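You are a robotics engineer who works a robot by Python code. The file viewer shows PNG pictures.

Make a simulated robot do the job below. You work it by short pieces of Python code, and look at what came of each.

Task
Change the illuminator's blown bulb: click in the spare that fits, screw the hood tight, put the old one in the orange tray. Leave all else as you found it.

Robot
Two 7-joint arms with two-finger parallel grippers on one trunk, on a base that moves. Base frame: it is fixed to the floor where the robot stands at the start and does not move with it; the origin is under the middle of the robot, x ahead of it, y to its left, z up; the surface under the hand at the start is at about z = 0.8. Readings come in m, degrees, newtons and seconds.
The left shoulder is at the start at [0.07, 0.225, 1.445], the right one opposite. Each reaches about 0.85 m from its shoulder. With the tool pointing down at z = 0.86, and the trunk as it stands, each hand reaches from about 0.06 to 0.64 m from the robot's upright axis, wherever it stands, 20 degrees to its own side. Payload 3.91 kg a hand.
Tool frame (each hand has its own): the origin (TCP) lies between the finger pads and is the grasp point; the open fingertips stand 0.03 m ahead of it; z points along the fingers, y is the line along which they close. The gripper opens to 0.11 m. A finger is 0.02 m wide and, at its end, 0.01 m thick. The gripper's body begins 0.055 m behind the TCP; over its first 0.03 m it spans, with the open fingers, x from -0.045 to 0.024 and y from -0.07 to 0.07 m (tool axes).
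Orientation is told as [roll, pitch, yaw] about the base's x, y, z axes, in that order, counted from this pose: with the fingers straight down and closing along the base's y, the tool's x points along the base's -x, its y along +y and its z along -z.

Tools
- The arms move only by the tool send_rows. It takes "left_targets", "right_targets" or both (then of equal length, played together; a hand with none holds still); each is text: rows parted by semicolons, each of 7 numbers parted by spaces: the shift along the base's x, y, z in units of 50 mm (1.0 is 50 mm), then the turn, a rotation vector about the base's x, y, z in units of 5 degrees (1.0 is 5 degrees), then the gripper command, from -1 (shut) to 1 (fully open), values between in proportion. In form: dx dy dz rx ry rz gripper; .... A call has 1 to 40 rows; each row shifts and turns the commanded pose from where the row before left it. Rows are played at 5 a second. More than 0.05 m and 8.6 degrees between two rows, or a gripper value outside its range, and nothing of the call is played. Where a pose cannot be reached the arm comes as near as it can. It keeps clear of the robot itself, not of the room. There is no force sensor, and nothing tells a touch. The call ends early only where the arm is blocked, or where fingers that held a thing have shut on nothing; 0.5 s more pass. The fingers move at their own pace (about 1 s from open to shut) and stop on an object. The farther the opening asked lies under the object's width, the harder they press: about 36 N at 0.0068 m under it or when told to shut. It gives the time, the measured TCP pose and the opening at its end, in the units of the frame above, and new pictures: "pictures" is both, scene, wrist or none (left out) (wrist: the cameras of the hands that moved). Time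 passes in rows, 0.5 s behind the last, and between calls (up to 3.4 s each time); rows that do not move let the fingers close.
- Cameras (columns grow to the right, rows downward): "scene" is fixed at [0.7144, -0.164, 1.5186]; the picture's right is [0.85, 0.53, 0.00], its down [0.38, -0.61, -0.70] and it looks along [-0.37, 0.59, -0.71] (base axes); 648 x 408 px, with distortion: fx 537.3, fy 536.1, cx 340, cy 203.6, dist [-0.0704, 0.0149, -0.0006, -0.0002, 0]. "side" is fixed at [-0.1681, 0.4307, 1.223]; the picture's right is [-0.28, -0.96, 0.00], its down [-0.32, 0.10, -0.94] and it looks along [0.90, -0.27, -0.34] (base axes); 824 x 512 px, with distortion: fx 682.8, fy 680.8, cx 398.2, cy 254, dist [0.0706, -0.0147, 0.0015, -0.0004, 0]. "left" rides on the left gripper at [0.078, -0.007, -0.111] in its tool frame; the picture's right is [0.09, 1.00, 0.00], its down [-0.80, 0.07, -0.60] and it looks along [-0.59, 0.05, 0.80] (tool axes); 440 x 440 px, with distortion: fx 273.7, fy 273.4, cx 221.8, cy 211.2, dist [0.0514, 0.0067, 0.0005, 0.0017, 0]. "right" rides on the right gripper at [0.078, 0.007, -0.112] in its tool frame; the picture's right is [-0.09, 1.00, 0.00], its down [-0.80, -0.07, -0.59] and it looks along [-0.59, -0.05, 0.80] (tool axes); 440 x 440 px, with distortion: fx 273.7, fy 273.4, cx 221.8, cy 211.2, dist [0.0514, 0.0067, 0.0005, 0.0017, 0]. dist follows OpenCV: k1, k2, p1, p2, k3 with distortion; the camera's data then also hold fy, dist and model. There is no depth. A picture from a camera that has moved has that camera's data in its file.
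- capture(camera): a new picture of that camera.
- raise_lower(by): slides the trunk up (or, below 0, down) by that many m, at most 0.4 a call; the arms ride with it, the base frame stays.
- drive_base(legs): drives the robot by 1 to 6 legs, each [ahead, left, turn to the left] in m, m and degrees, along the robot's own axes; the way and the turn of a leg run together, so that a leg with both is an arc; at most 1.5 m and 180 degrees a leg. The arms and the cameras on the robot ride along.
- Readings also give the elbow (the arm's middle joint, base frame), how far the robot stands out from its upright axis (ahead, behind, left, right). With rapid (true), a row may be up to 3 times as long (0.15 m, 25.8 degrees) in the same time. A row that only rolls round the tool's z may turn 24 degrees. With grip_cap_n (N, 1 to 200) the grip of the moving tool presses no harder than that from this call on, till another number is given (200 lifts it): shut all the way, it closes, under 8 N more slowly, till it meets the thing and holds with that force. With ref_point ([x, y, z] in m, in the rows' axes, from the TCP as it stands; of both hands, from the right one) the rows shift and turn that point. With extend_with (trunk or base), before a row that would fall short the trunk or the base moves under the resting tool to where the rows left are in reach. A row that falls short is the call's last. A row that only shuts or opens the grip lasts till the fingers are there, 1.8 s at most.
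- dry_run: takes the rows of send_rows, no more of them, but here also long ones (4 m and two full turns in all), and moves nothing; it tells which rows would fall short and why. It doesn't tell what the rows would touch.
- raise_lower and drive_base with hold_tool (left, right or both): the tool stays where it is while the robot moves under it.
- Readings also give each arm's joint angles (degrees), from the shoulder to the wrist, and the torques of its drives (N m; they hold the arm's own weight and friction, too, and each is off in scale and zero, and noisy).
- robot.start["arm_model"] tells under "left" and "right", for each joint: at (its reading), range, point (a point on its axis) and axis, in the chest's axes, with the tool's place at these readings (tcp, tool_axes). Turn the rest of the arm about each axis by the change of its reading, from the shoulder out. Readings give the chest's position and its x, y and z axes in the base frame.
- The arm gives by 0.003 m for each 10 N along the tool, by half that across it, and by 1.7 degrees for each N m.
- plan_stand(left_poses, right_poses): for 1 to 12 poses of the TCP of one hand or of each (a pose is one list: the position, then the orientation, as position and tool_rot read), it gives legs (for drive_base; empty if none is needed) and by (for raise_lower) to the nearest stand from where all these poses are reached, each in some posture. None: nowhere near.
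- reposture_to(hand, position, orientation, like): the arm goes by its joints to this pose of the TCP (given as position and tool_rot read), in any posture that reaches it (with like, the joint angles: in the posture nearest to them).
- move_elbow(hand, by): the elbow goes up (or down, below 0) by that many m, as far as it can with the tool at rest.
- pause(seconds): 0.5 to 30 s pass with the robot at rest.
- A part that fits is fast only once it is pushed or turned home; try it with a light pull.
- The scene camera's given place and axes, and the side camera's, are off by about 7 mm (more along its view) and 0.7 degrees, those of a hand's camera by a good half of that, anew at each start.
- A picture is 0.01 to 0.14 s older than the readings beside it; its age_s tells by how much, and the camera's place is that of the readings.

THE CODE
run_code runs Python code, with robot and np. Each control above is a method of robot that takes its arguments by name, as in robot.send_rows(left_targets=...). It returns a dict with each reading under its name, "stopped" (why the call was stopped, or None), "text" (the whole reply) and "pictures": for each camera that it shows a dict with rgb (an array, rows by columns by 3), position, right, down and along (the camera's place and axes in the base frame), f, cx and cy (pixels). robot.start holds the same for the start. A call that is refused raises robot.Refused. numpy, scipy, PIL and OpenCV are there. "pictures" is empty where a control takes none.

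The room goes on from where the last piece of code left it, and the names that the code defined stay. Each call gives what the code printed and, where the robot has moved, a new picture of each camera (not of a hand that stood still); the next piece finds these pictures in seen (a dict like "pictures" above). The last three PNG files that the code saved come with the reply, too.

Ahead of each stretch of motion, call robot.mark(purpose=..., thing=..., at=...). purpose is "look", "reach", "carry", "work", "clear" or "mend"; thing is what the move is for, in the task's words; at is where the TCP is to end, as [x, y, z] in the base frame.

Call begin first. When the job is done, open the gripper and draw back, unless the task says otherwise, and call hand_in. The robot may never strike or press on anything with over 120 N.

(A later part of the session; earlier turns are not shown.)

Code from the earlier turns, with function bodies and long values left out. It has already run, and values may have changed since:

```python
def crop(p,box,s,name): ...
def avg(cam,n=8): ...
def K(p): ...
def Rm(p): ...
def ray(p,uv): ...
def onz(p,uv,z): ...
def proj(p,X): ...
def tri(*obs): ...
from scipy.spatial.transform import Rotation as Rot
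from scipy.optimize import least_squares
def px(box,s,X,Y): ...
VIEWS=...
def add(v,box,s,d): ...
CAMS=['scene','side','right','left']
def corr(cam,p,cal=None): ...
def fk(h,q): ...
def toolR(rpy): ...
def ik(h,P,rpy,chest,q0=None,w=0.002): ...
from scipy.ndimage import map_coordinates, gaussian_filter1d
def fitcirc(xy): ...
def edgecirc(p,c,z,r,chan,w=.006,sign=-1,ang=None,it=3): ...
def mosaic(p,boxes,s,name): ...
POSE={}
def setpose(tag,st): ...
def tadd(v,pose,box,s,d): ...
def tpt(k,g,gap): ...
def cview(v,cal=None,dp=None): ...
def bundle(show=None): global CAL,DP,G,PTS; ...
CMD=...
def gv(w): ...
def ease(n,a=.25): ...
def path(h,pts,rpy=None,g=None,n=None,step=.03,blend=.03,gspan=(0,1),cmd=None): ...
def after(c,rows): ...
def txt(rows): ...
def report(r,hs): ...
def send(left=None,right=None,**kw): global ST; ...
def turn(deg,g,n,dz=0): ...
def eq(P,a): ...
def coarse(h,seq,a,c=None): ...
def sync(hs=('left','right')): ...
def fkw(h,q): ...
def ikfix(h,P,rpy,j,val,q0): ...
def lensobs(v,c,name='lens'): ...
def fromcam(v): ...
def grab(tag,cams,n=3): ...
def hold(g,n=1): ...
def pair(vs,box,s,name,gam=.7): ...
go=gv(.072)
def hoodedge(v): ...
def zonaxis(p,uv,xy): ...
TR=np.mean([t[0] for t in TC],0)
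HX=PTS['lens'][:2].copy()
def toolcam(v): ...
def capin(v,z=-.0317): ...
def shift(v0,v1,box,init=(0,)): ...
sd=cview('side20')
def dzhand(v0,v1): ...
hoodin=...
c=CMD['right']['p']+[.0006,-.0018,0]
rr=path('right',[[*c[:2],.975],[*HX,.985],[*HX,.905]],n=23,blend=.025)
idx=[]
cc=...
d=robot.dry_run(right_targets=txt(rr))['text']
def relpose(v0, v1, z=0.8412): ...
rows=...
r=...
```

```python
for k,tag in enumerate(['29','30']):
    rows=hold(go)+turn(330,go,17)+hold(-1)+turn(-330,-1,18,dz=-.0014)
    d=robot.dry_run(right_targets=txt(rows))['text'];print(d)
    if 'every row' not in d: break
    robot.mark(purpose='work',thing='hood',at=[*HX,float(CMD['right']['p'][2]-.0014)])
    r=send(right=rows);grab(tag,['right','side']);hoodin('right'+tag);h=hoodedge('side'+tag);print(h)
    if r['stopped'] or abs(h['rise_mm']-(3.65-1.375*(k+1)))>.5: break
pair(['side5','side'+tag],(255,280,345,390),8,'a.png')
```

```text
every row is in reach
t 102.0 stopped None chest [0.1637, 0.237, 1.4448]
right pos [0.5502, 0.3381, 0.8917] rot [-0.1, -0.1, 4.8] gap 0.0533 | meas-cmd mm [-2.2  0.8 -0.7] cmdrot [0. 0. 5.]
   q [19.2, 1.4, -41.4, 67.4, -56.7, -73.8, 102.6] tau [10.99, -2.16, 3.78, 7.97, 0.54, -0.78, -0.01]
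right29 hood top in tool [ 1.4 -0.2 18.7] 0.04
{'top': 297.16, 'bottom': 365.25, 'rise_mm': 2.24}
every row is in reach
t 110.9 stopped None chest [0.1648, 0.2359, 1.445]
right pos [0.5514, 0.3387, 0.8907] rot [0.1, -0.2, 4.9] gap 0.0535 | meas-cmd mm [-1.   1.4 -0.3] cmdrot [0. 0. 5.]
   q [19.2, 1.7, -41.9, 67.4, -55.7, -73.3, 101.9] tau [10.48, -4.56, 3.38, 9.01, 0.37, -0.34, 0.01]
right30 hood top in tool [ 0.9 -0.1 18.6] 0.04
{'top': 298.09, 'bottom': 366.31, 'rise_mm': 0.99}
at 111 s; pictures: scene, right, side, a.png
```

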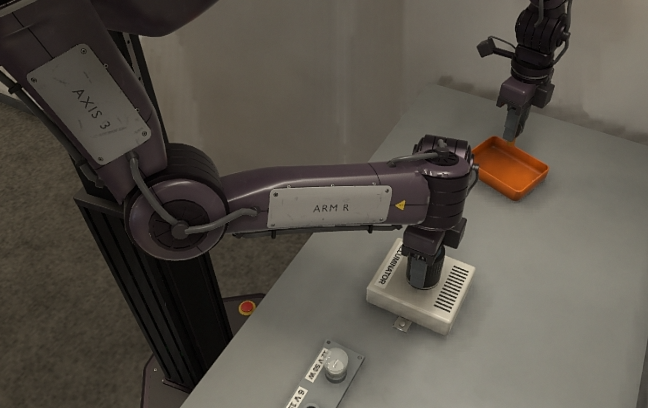

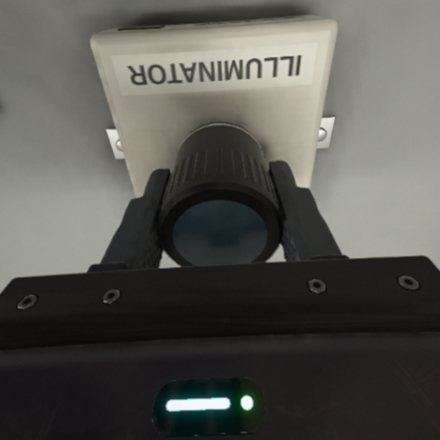

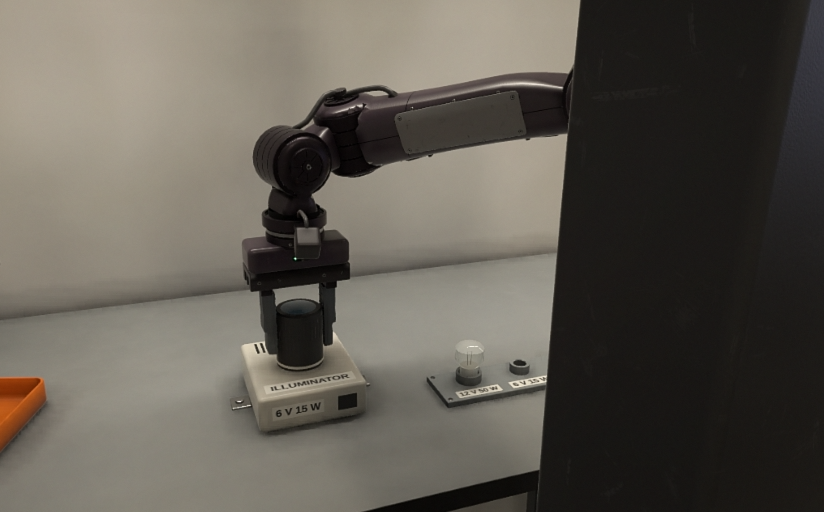

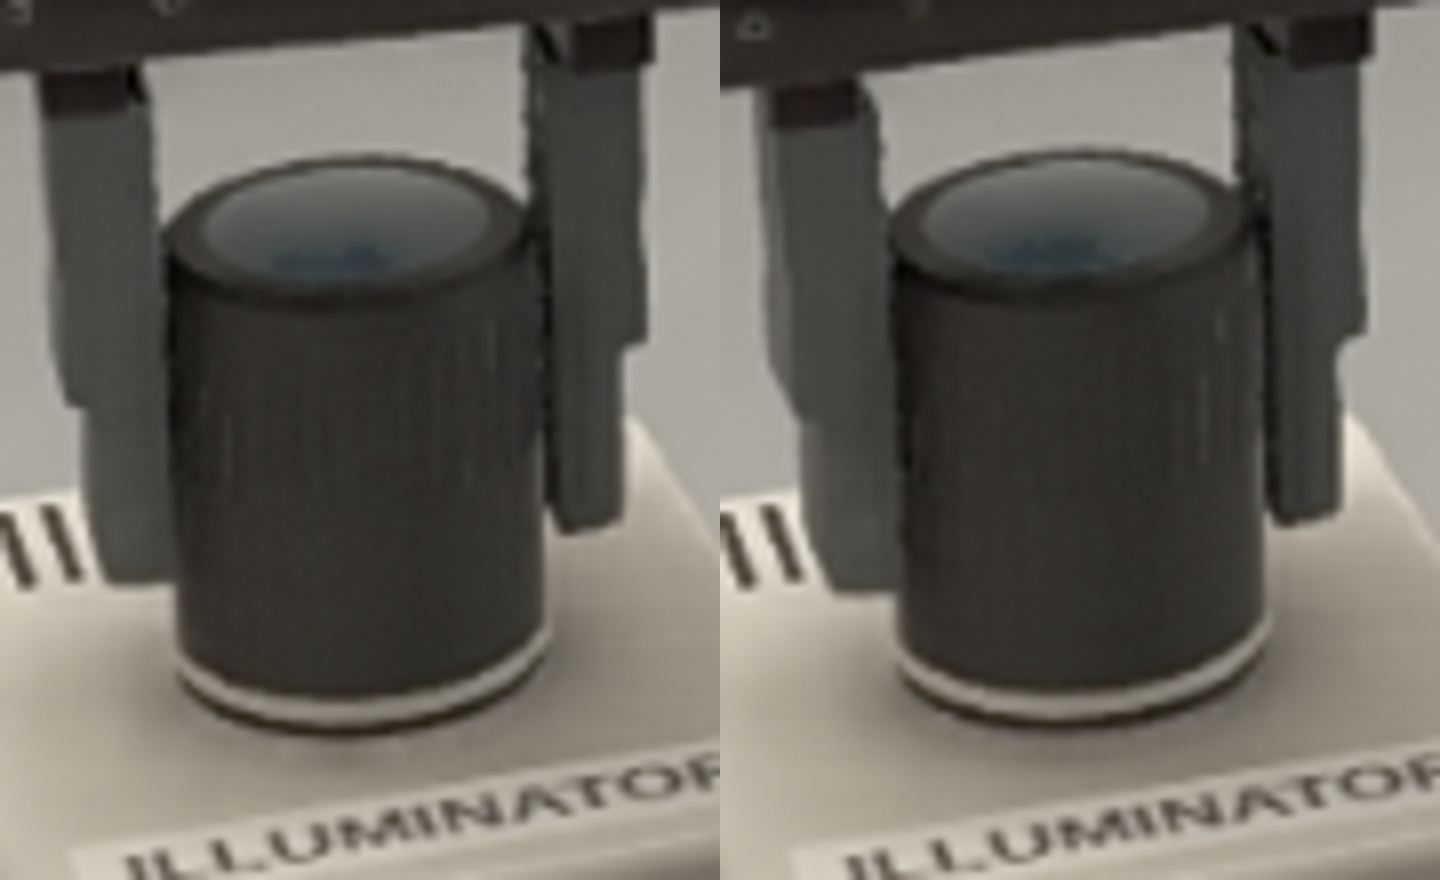

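```python
rows=hold(go)+turn(330,go,17)+hold(-1)+turn(-228,-1,14,dz=-.001)
d=robot.dry_run(right_targets=txt(rows))['text'];print(d)
if 'every row' in d:
    robot.mark(purpose='work',thing='hood',at=[*HX,.890])
    r=send(right=rows);grab('31',['right','side'],6);hoodin('right31');print(hoodedge('side31'))
```

```text
every row is in reach
t 119.5 stopped None chest [0.1651, 0.2369, 1.4436]
right pos [0.5511, 0.3382, 0.889] rot [0.0, -0.2, 107.0] gap 0.0534 | meas-cmd mm [-1.3  0.9 -1. ] cmdrot [  0.   0. 107.]
   q [38.6, 6.3, -70.4, 62.8, -68.1, -48.5, 32.2] tau [12.63, -2.04, 5.44, 4.88, -0.05, -0.25, 0.1]
right31 hood top in tool [ 0.6 -0.2 19. ] 0.04
{'top': 298.69, 'bottom': 366.98, 'rise_mm': 0.2}
at 119 s; pictures: scene, right, side
```

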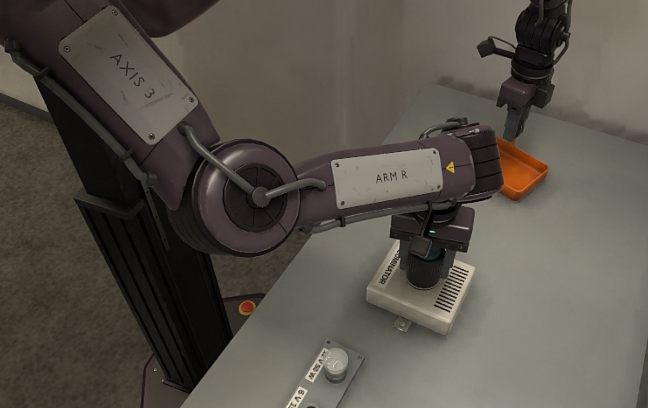

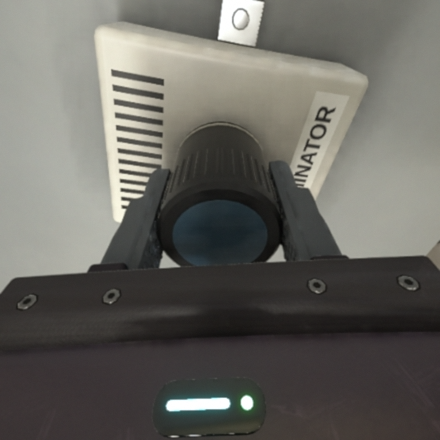

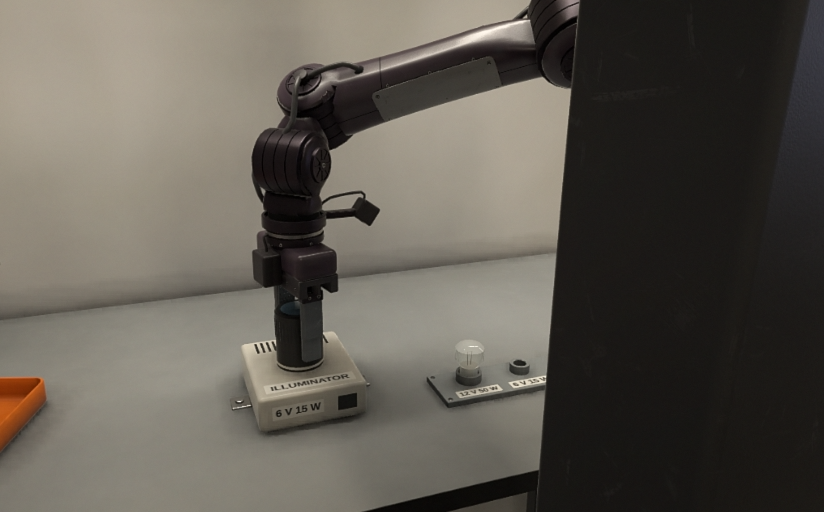

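```python
robot.mark(purpose='work',thing='hood',at=[*HX,.890])
r=send(right=turn(-18,-1,4));grab('32',['right','side'],6);hoodin('right32');print(hoodedge('side32'))
pair(['right31','right32'],(145,110,295,275),5,'b.png',.6)
```

```text
t 120.5 stopped None chest [0.1655, 0.2374, 1.4435]
right pos [0.5514, 0.3382, 0.8889] rot [-0.1, -0.2, 89.5] gap 0.0534 | meas-cmd mm [-1.   0.9 -1.1] cmdrot [ 0.  0. 89.]
   q [35.4, 5.9, -65.3, 63.1, -68.0, -52.8, 45.8] tau [12.26, -1.53, 5.38, 5.96, 0.25, -0.75, 0.25]
right32 hood top in tool [ 0.6 -0.2 19. ] 0.04
{'top': 298.74, 'bottom': 367.06, 'rise_mm': 0.12}
at 121 s; pictures: scene, right, side, b.png
```

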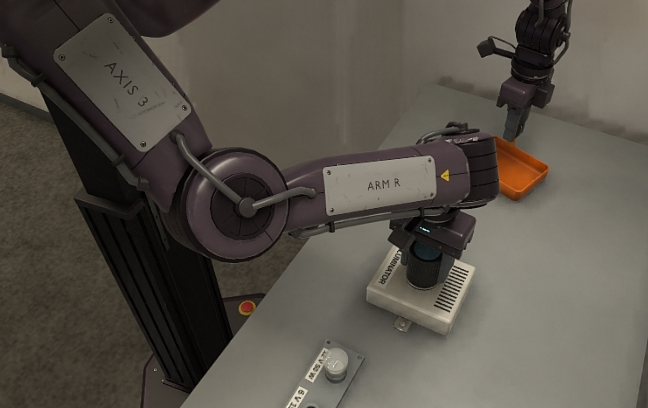

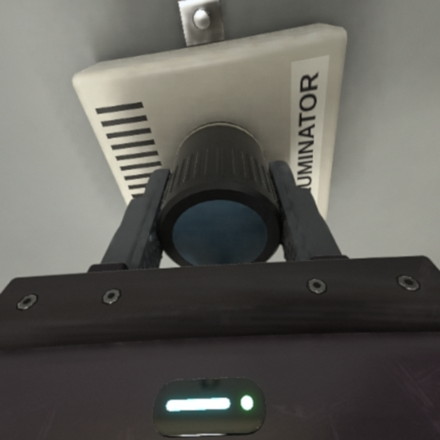

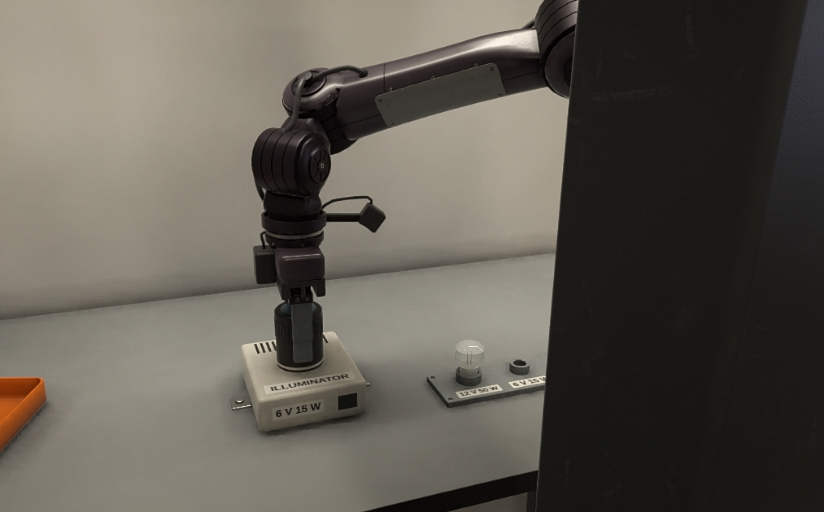

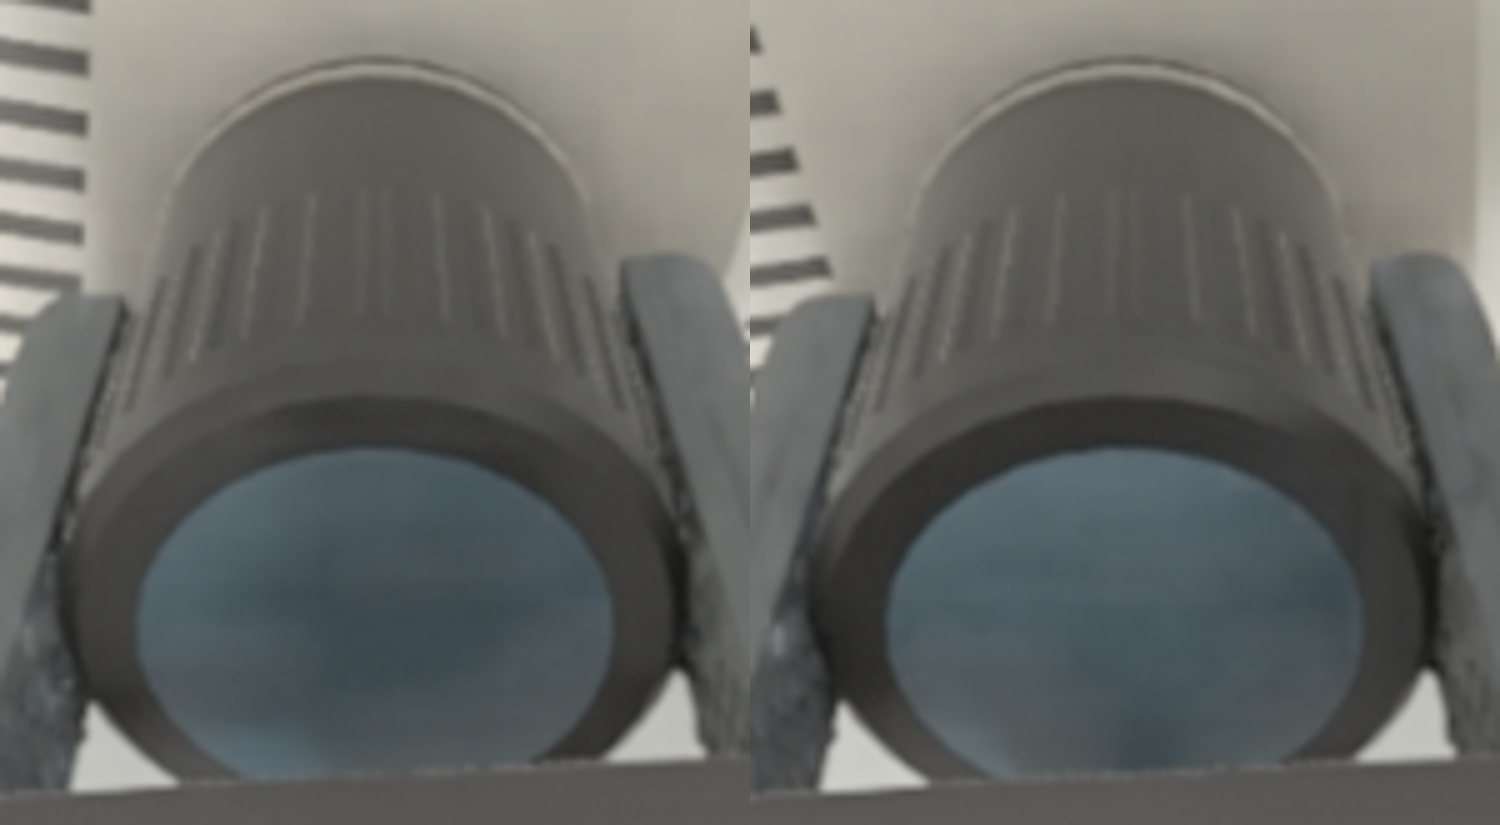

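```python
robot.mark(purpose='work',thing='hood',at=[*HX,.890])
for k in range(4):
    r=send(right=turn(-9,-1,3))
    lag=r['right_tool_rot'][2]-CMD['right']['R'].as_euler('xyz',degrees=True)[2];print('lag',lag)
    if r['stopped'] or r['right_joint torques'][6]>.6 or lag>1.5: break
grab('33',['right','side'],6);hoodin('right33');print(hoodedge('side33'))
pair(['right32','right33'],(145,110,295,275),5,'b.png',.6)
```

```text
t 121.4 stopped None chest [0.1641, 0.2349, 1.444]
right pos [0.5504, 0.3356, 0.8891] rot [0.0, 0.0, 81.0] gap 0.0537 | meas-cmd mm [-2.  -1.7 -0.9] cmdrot [ 0.  0. 80.]
   q [33.9, 5.7, -62.7, 63.0, -68.0, -55.0, 52.2] tau [11.63, -3.58, 5.31, 6.34, 1.48, -0.16, 0.67]
lag 1.0000000000000142
right33 hood top in tool [ 3.6 -0.2 19.1] 0.05
{'top': 297.64, 'bottom': 367.07, 'rise_mm': 0.8}
at 121 s; pictures: scene, right, side, b.png
```

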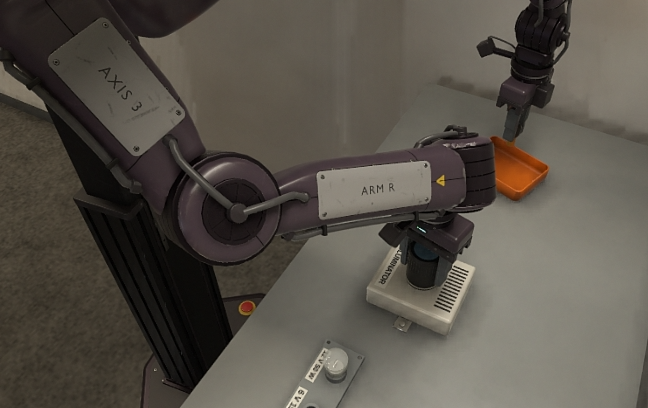

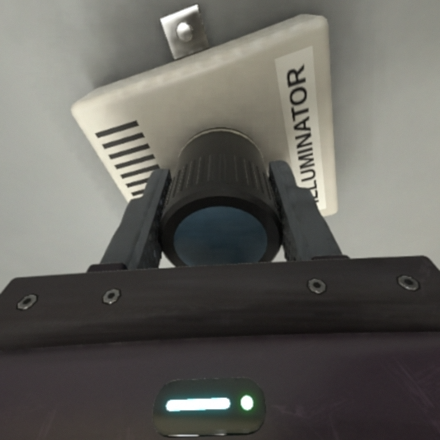

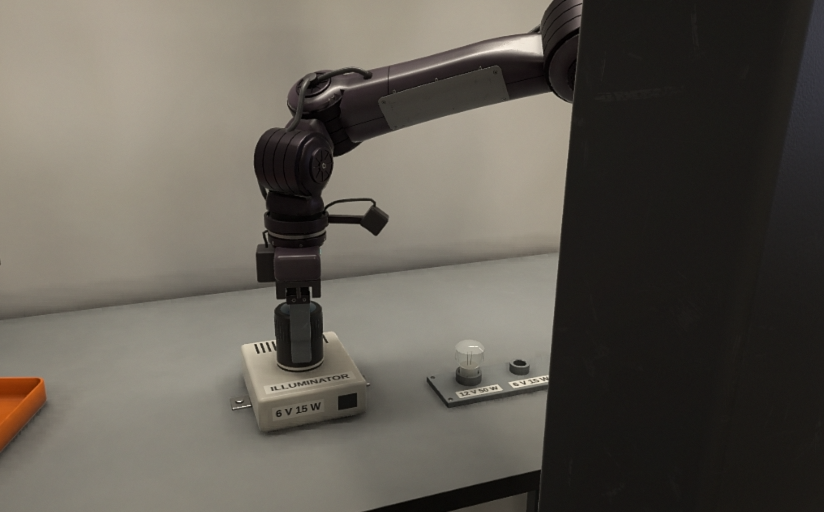

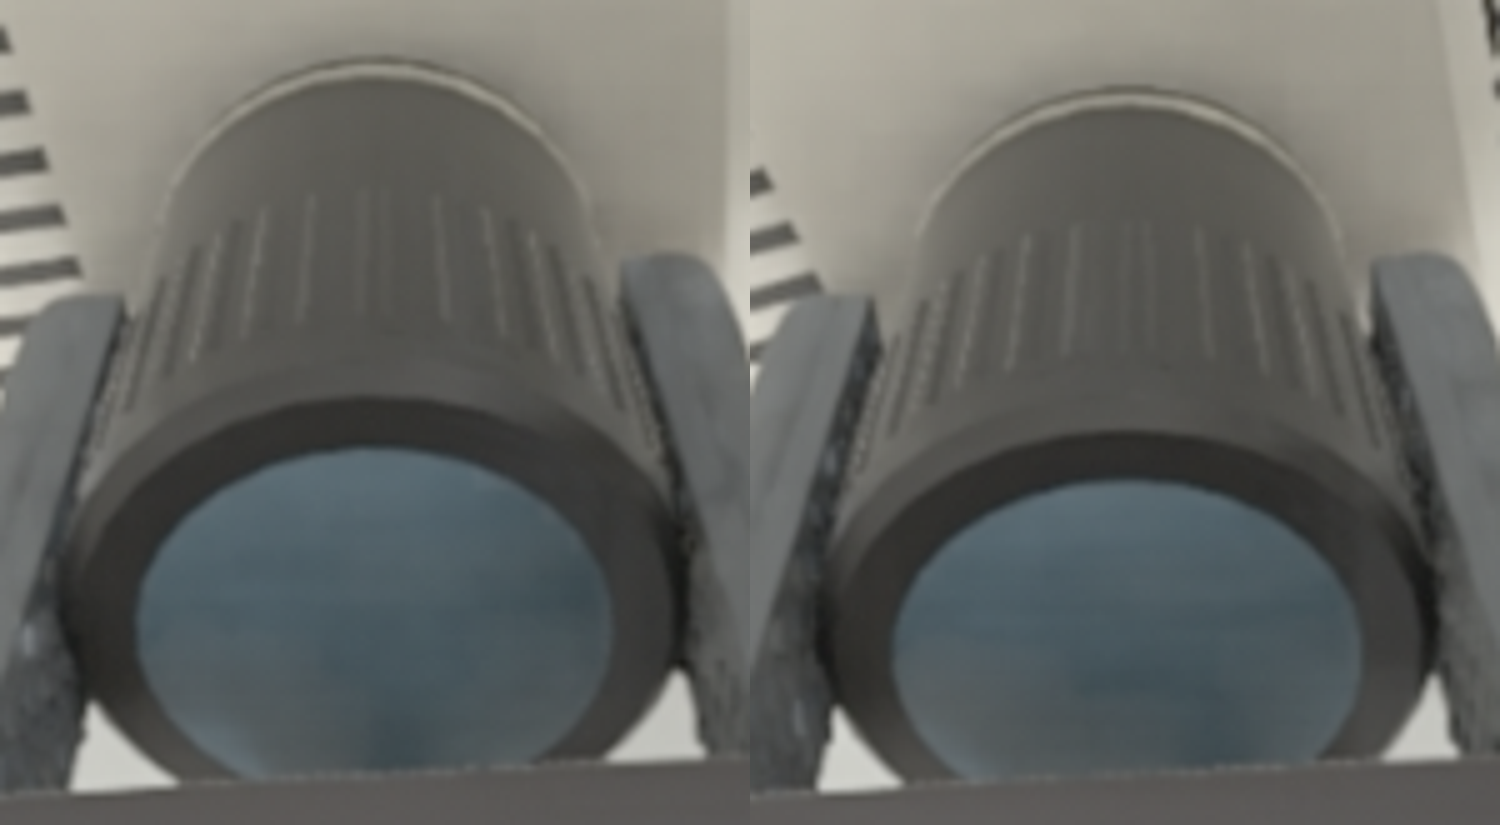

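```python
robot.mark(purpose='clear',thing='hood',at=[*HX,.890])
r=send(right=hold(gv(.095)))
c=CMD['right']['p']
rr=path('right',[[*c[:2],.985],[.52,.22,1.02]],g=1,n=12,blend=.03)
rl=path('left',[[*TR[:2],.8535]],n=12)
d=robot.dry_run(right_targets=txt(rr),left_targets=txt(rl))['text'];print(d)
grab('34',['left']);pair(['left16','left34'],(165,115,270,235),6,'b.png');print(shift('left18','left34',(200,150,235,212)))
if 'every row' in d and abs(shift('left18','left34',(200,150,235,212))).max()<1:
    robot.mark(purpose='carry',thing='old bulb',at=[*TR[:2],.855])
    r=send(right=rr,left=rl);grab('35',CAMS);print(POSE['left35'][0],hoodedge('side35'))
    mosaic(VIEWS['scene35'][1],[(455,115,560,205)],9,'a.png');pair(['side2','side35'],(255,280,345,390),8,'c.png')
```

```text
t 122.8 stopped None chest [0.166, 0.2362, 1.4452]
right pos [0.5509, 0.3369, 0.8875] rot [0.0, 0.1, 80.0] gap 0.0951 | meas-cmd mm [-1.5 -0.4 -2.5] cmdrot [ 0.  0. 80.]
   q [33.8, 5.4, -62.5, 62.8, -67.8, -55.4, 53.0] tau [11.21, -3.81, 4.24, 7.22, -0.07, -0.01, -0.01]
every row is in reach
[-3.83350014e-08  4.68467853e-03]
t 126.3 stopped None chest [0.1638, 0.234, 1.4441]
left pos [0.5629, 0.6862, 0.8553] rot [-0.2, 0.0, -9.9] gap 0.0234 | meas-cmd mm [-0.3 -0.2  1.8] cmdrot [  0.   0. -10.]
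   q [57.2, 39.8, -101.2, 52.7, -49.1, -1.6, 82.9] tau [13.78, 5.07, 4.03, 0.1, -0.03, -0.04, -0.03]
right pos [0.5188, 0.2207, 1.0183] rot [0.1, -0.2, 80.0] gap 0.109 | meas-cmd mm [-1.2  0.7 -1.7] cmdrot [ 0.  0. 80.]
   q [70.3, 31.6, -100.5, 109.9, -75.5, -23.0, 99.0] tau [11.74, 0.03, 7.22, 3.39, 0.01, 0.14, -0.08]
[0.56230042 0.68662557 0.85589129] {'top': 298.88, 'bottom': 367.07, 'rise_mm': 0.03}
at 126 s; pictures: scene, right, left, side, b.png, a.png, c.png
```

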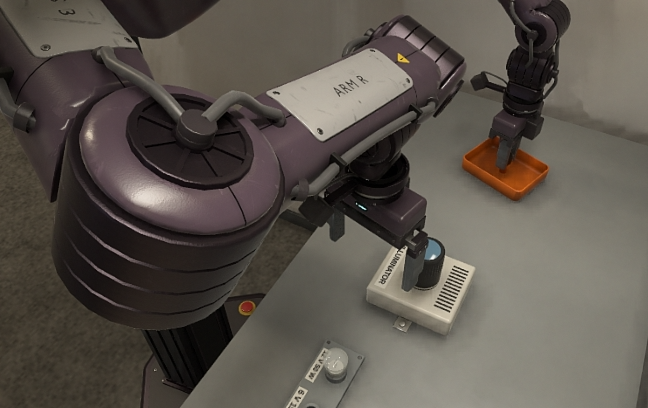

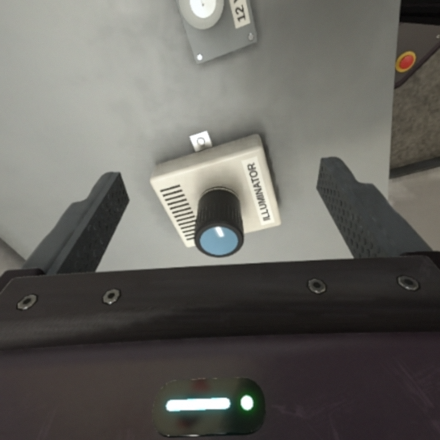

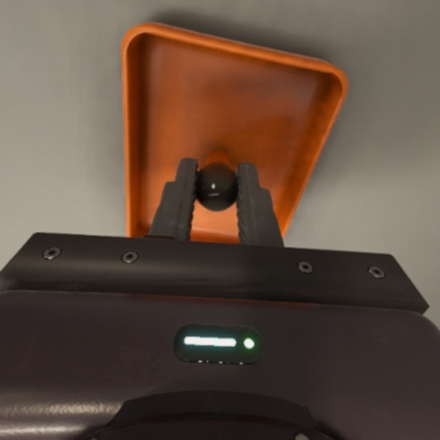

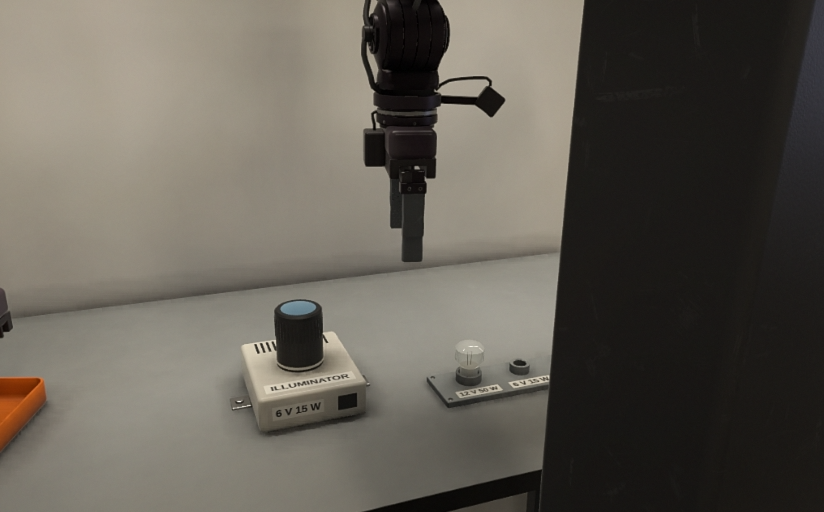

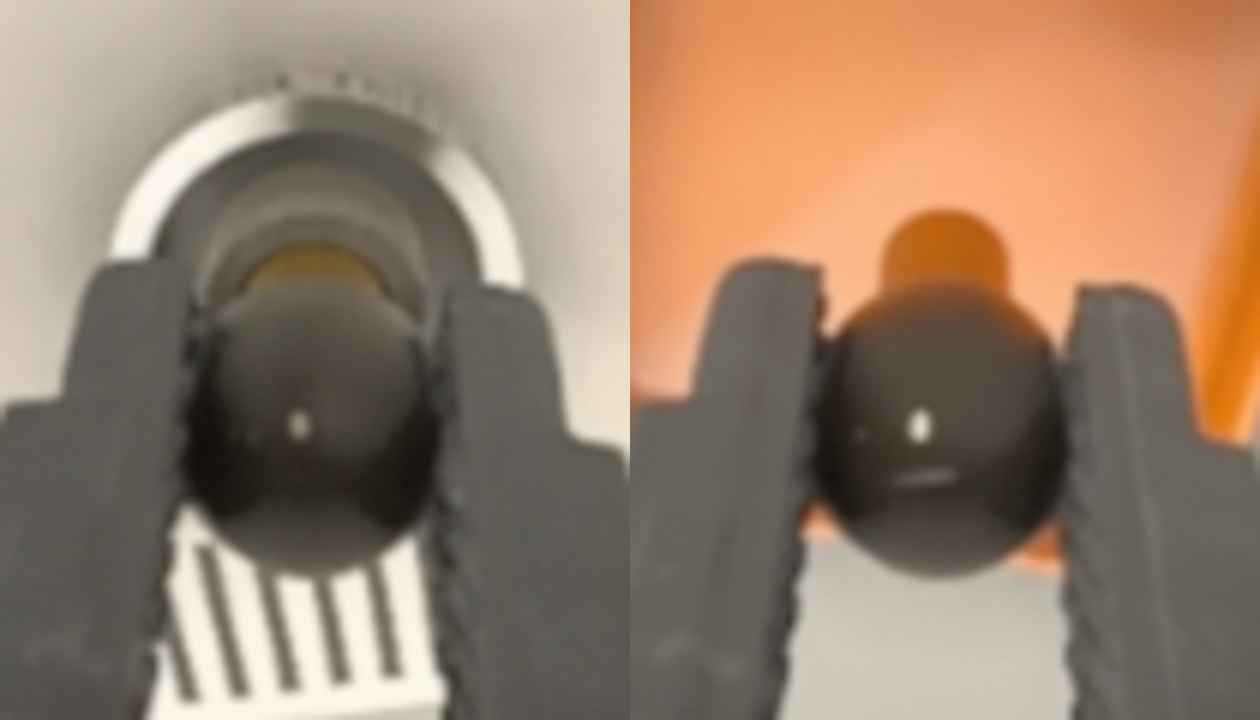

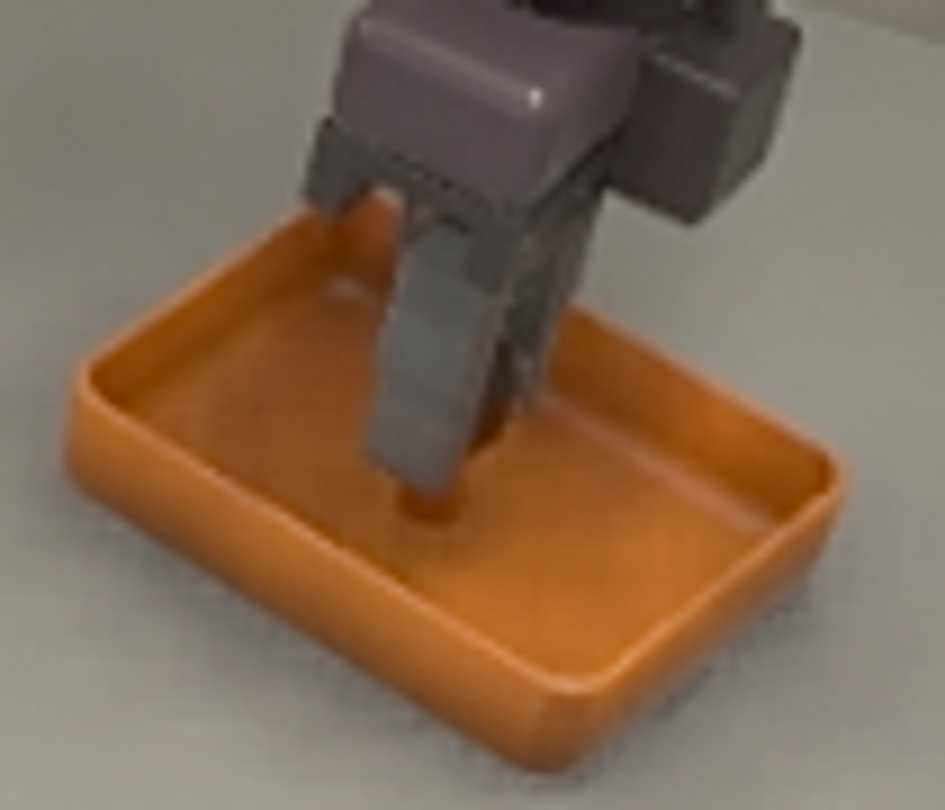

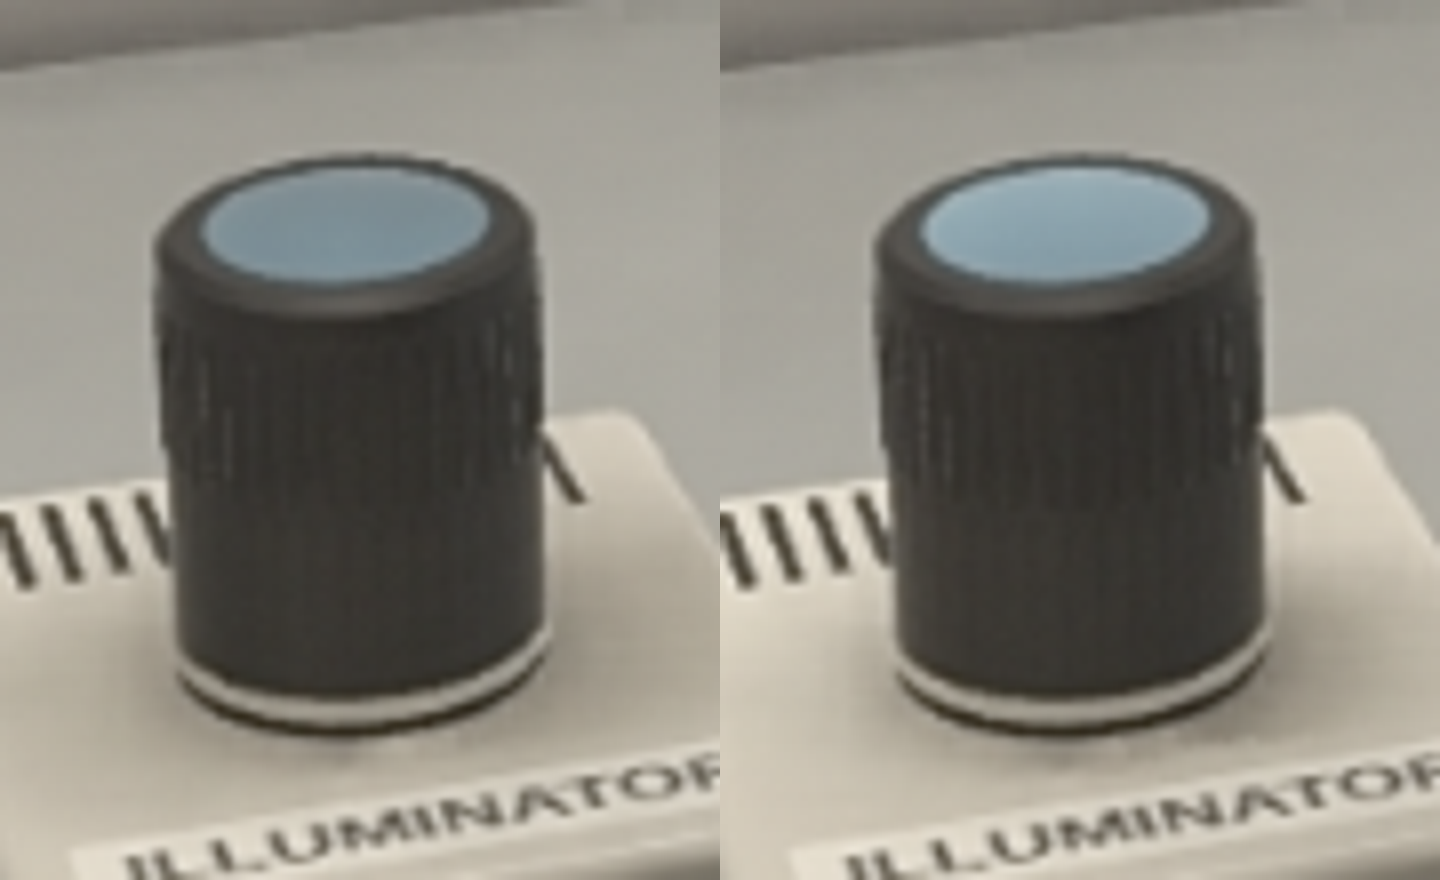

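```python
robot.mark(purpose='carry',thing='old bulb',at=[*TR[:2],.854])
r=send(left=[np.r_[0,0,-.0007/.05,0,0,0,-1]]*2)
robot.mark(purpose='clear',thing='old bulb',at=[.52,.63,1.0])
rows=hold(gv(.05));c=after(CMD['left'],rows)
rows+=path('left',[[*TR[:2],.96],[.52,.63,1.0]],g=1,n=10,blend=.025,gspan=(.45,1),cmd=c)
d=robot.dry_run(left_targets=txt(rows))['text'];print(d)
if 'every row' in d:
    r=send(left=rows);grab('36',CAMS);print(hoodedge('side36'))
    pair(['scene0','scene36'],(455,115,560,205),7,'a.png')
```

```text
t 127.0 stopped None chest [0.1633, 0.2337, 1.4441]
left pos [0.5631, 0.6863, 0.8553] rot [-0.2, 0.0, -9.9] gap 0.0234 | meas-cmd mm [-0.1 -0.1  3.2] cmdrot [  0.   0. -10.]
   q [57.2, 39.6, -101.2, 52.3, -49.2, -1.4, 82.8] tau [12.98, 4.25, 3.61, -0.2, 0.34, -0.07, -0.07]
every row is in reach
t 130.8 stopped None chest [0.1644, 0.2342, 1.4453]
left pos [0.5189, 0.6299, 1.0017] rot [-0.1, -0.2, -9.9] gap 0.1097 | meas-cmd mm [-1.1 -0.1  1.7] cmdrot [  0.   0. -10.]
   q [69.6, 60.2, -97.4, 95.9, -65.4, -12.7, 101.7] tau [12.47, 4.08, 7.57, 1.99, -0.19, 0.03, 0.01]
{'top': 298.88, 'bottom': 367.08, 'rise_mm': 0.02}
at 131 s; pictures: scene, left, side, a.png
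```

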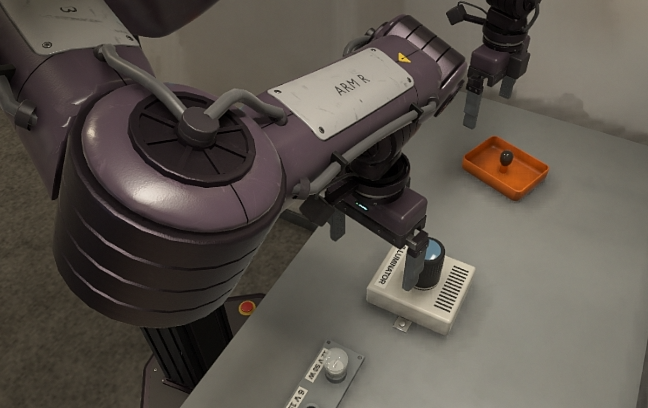

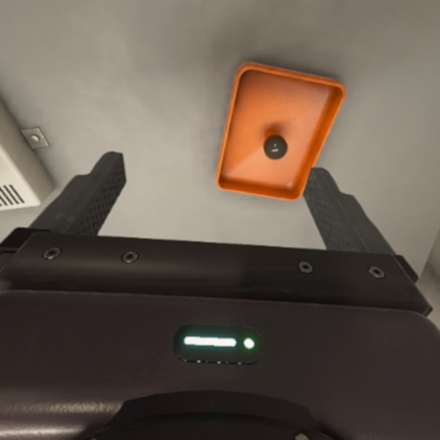

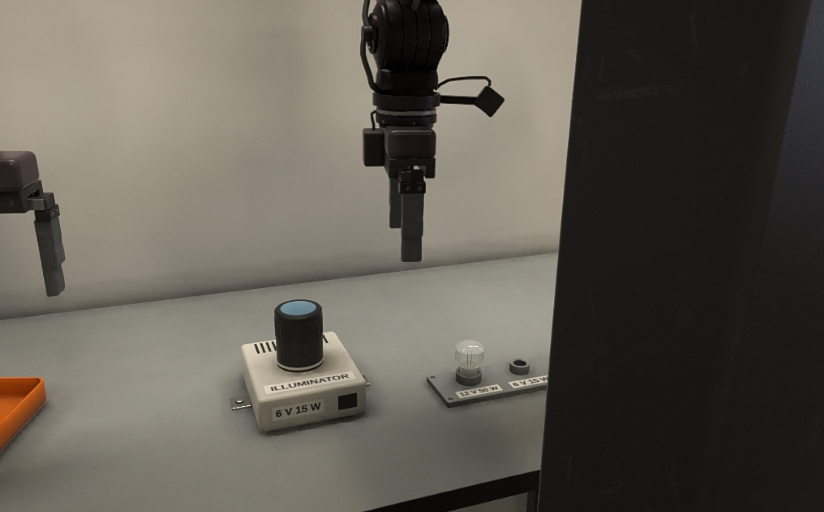

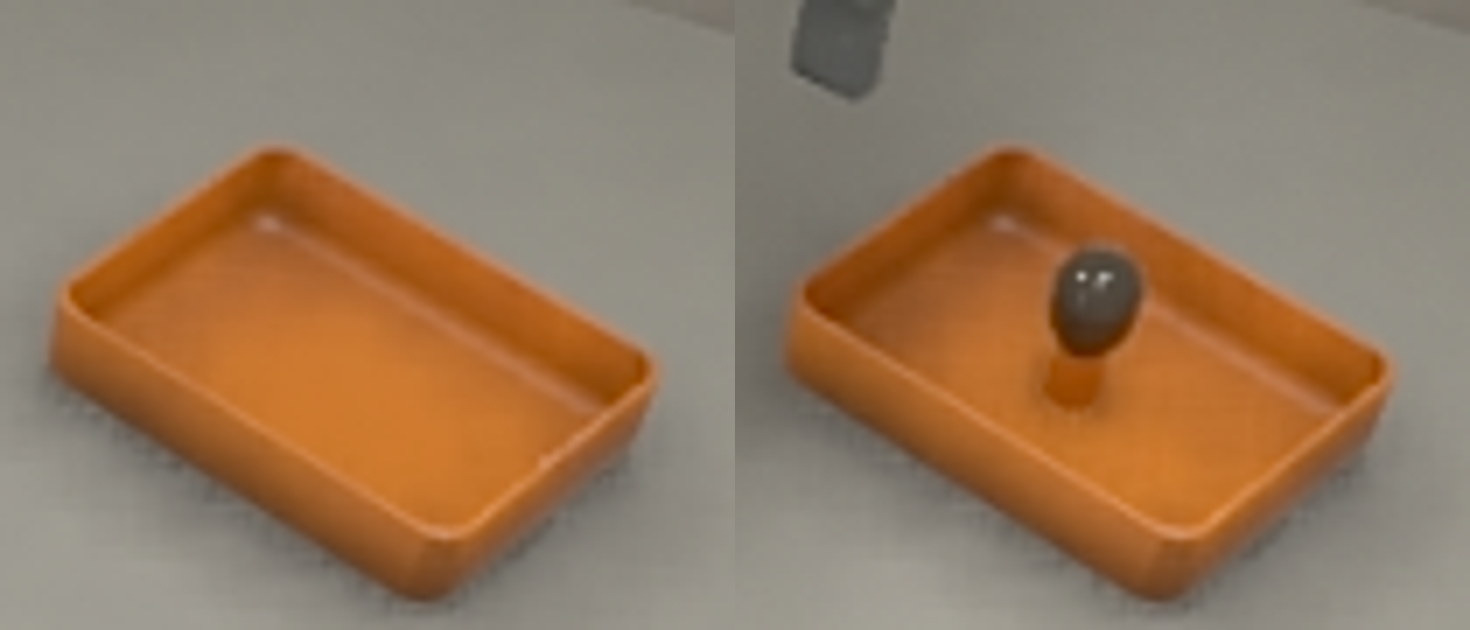

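Request:
hand_in()

```text
Handed in.
```

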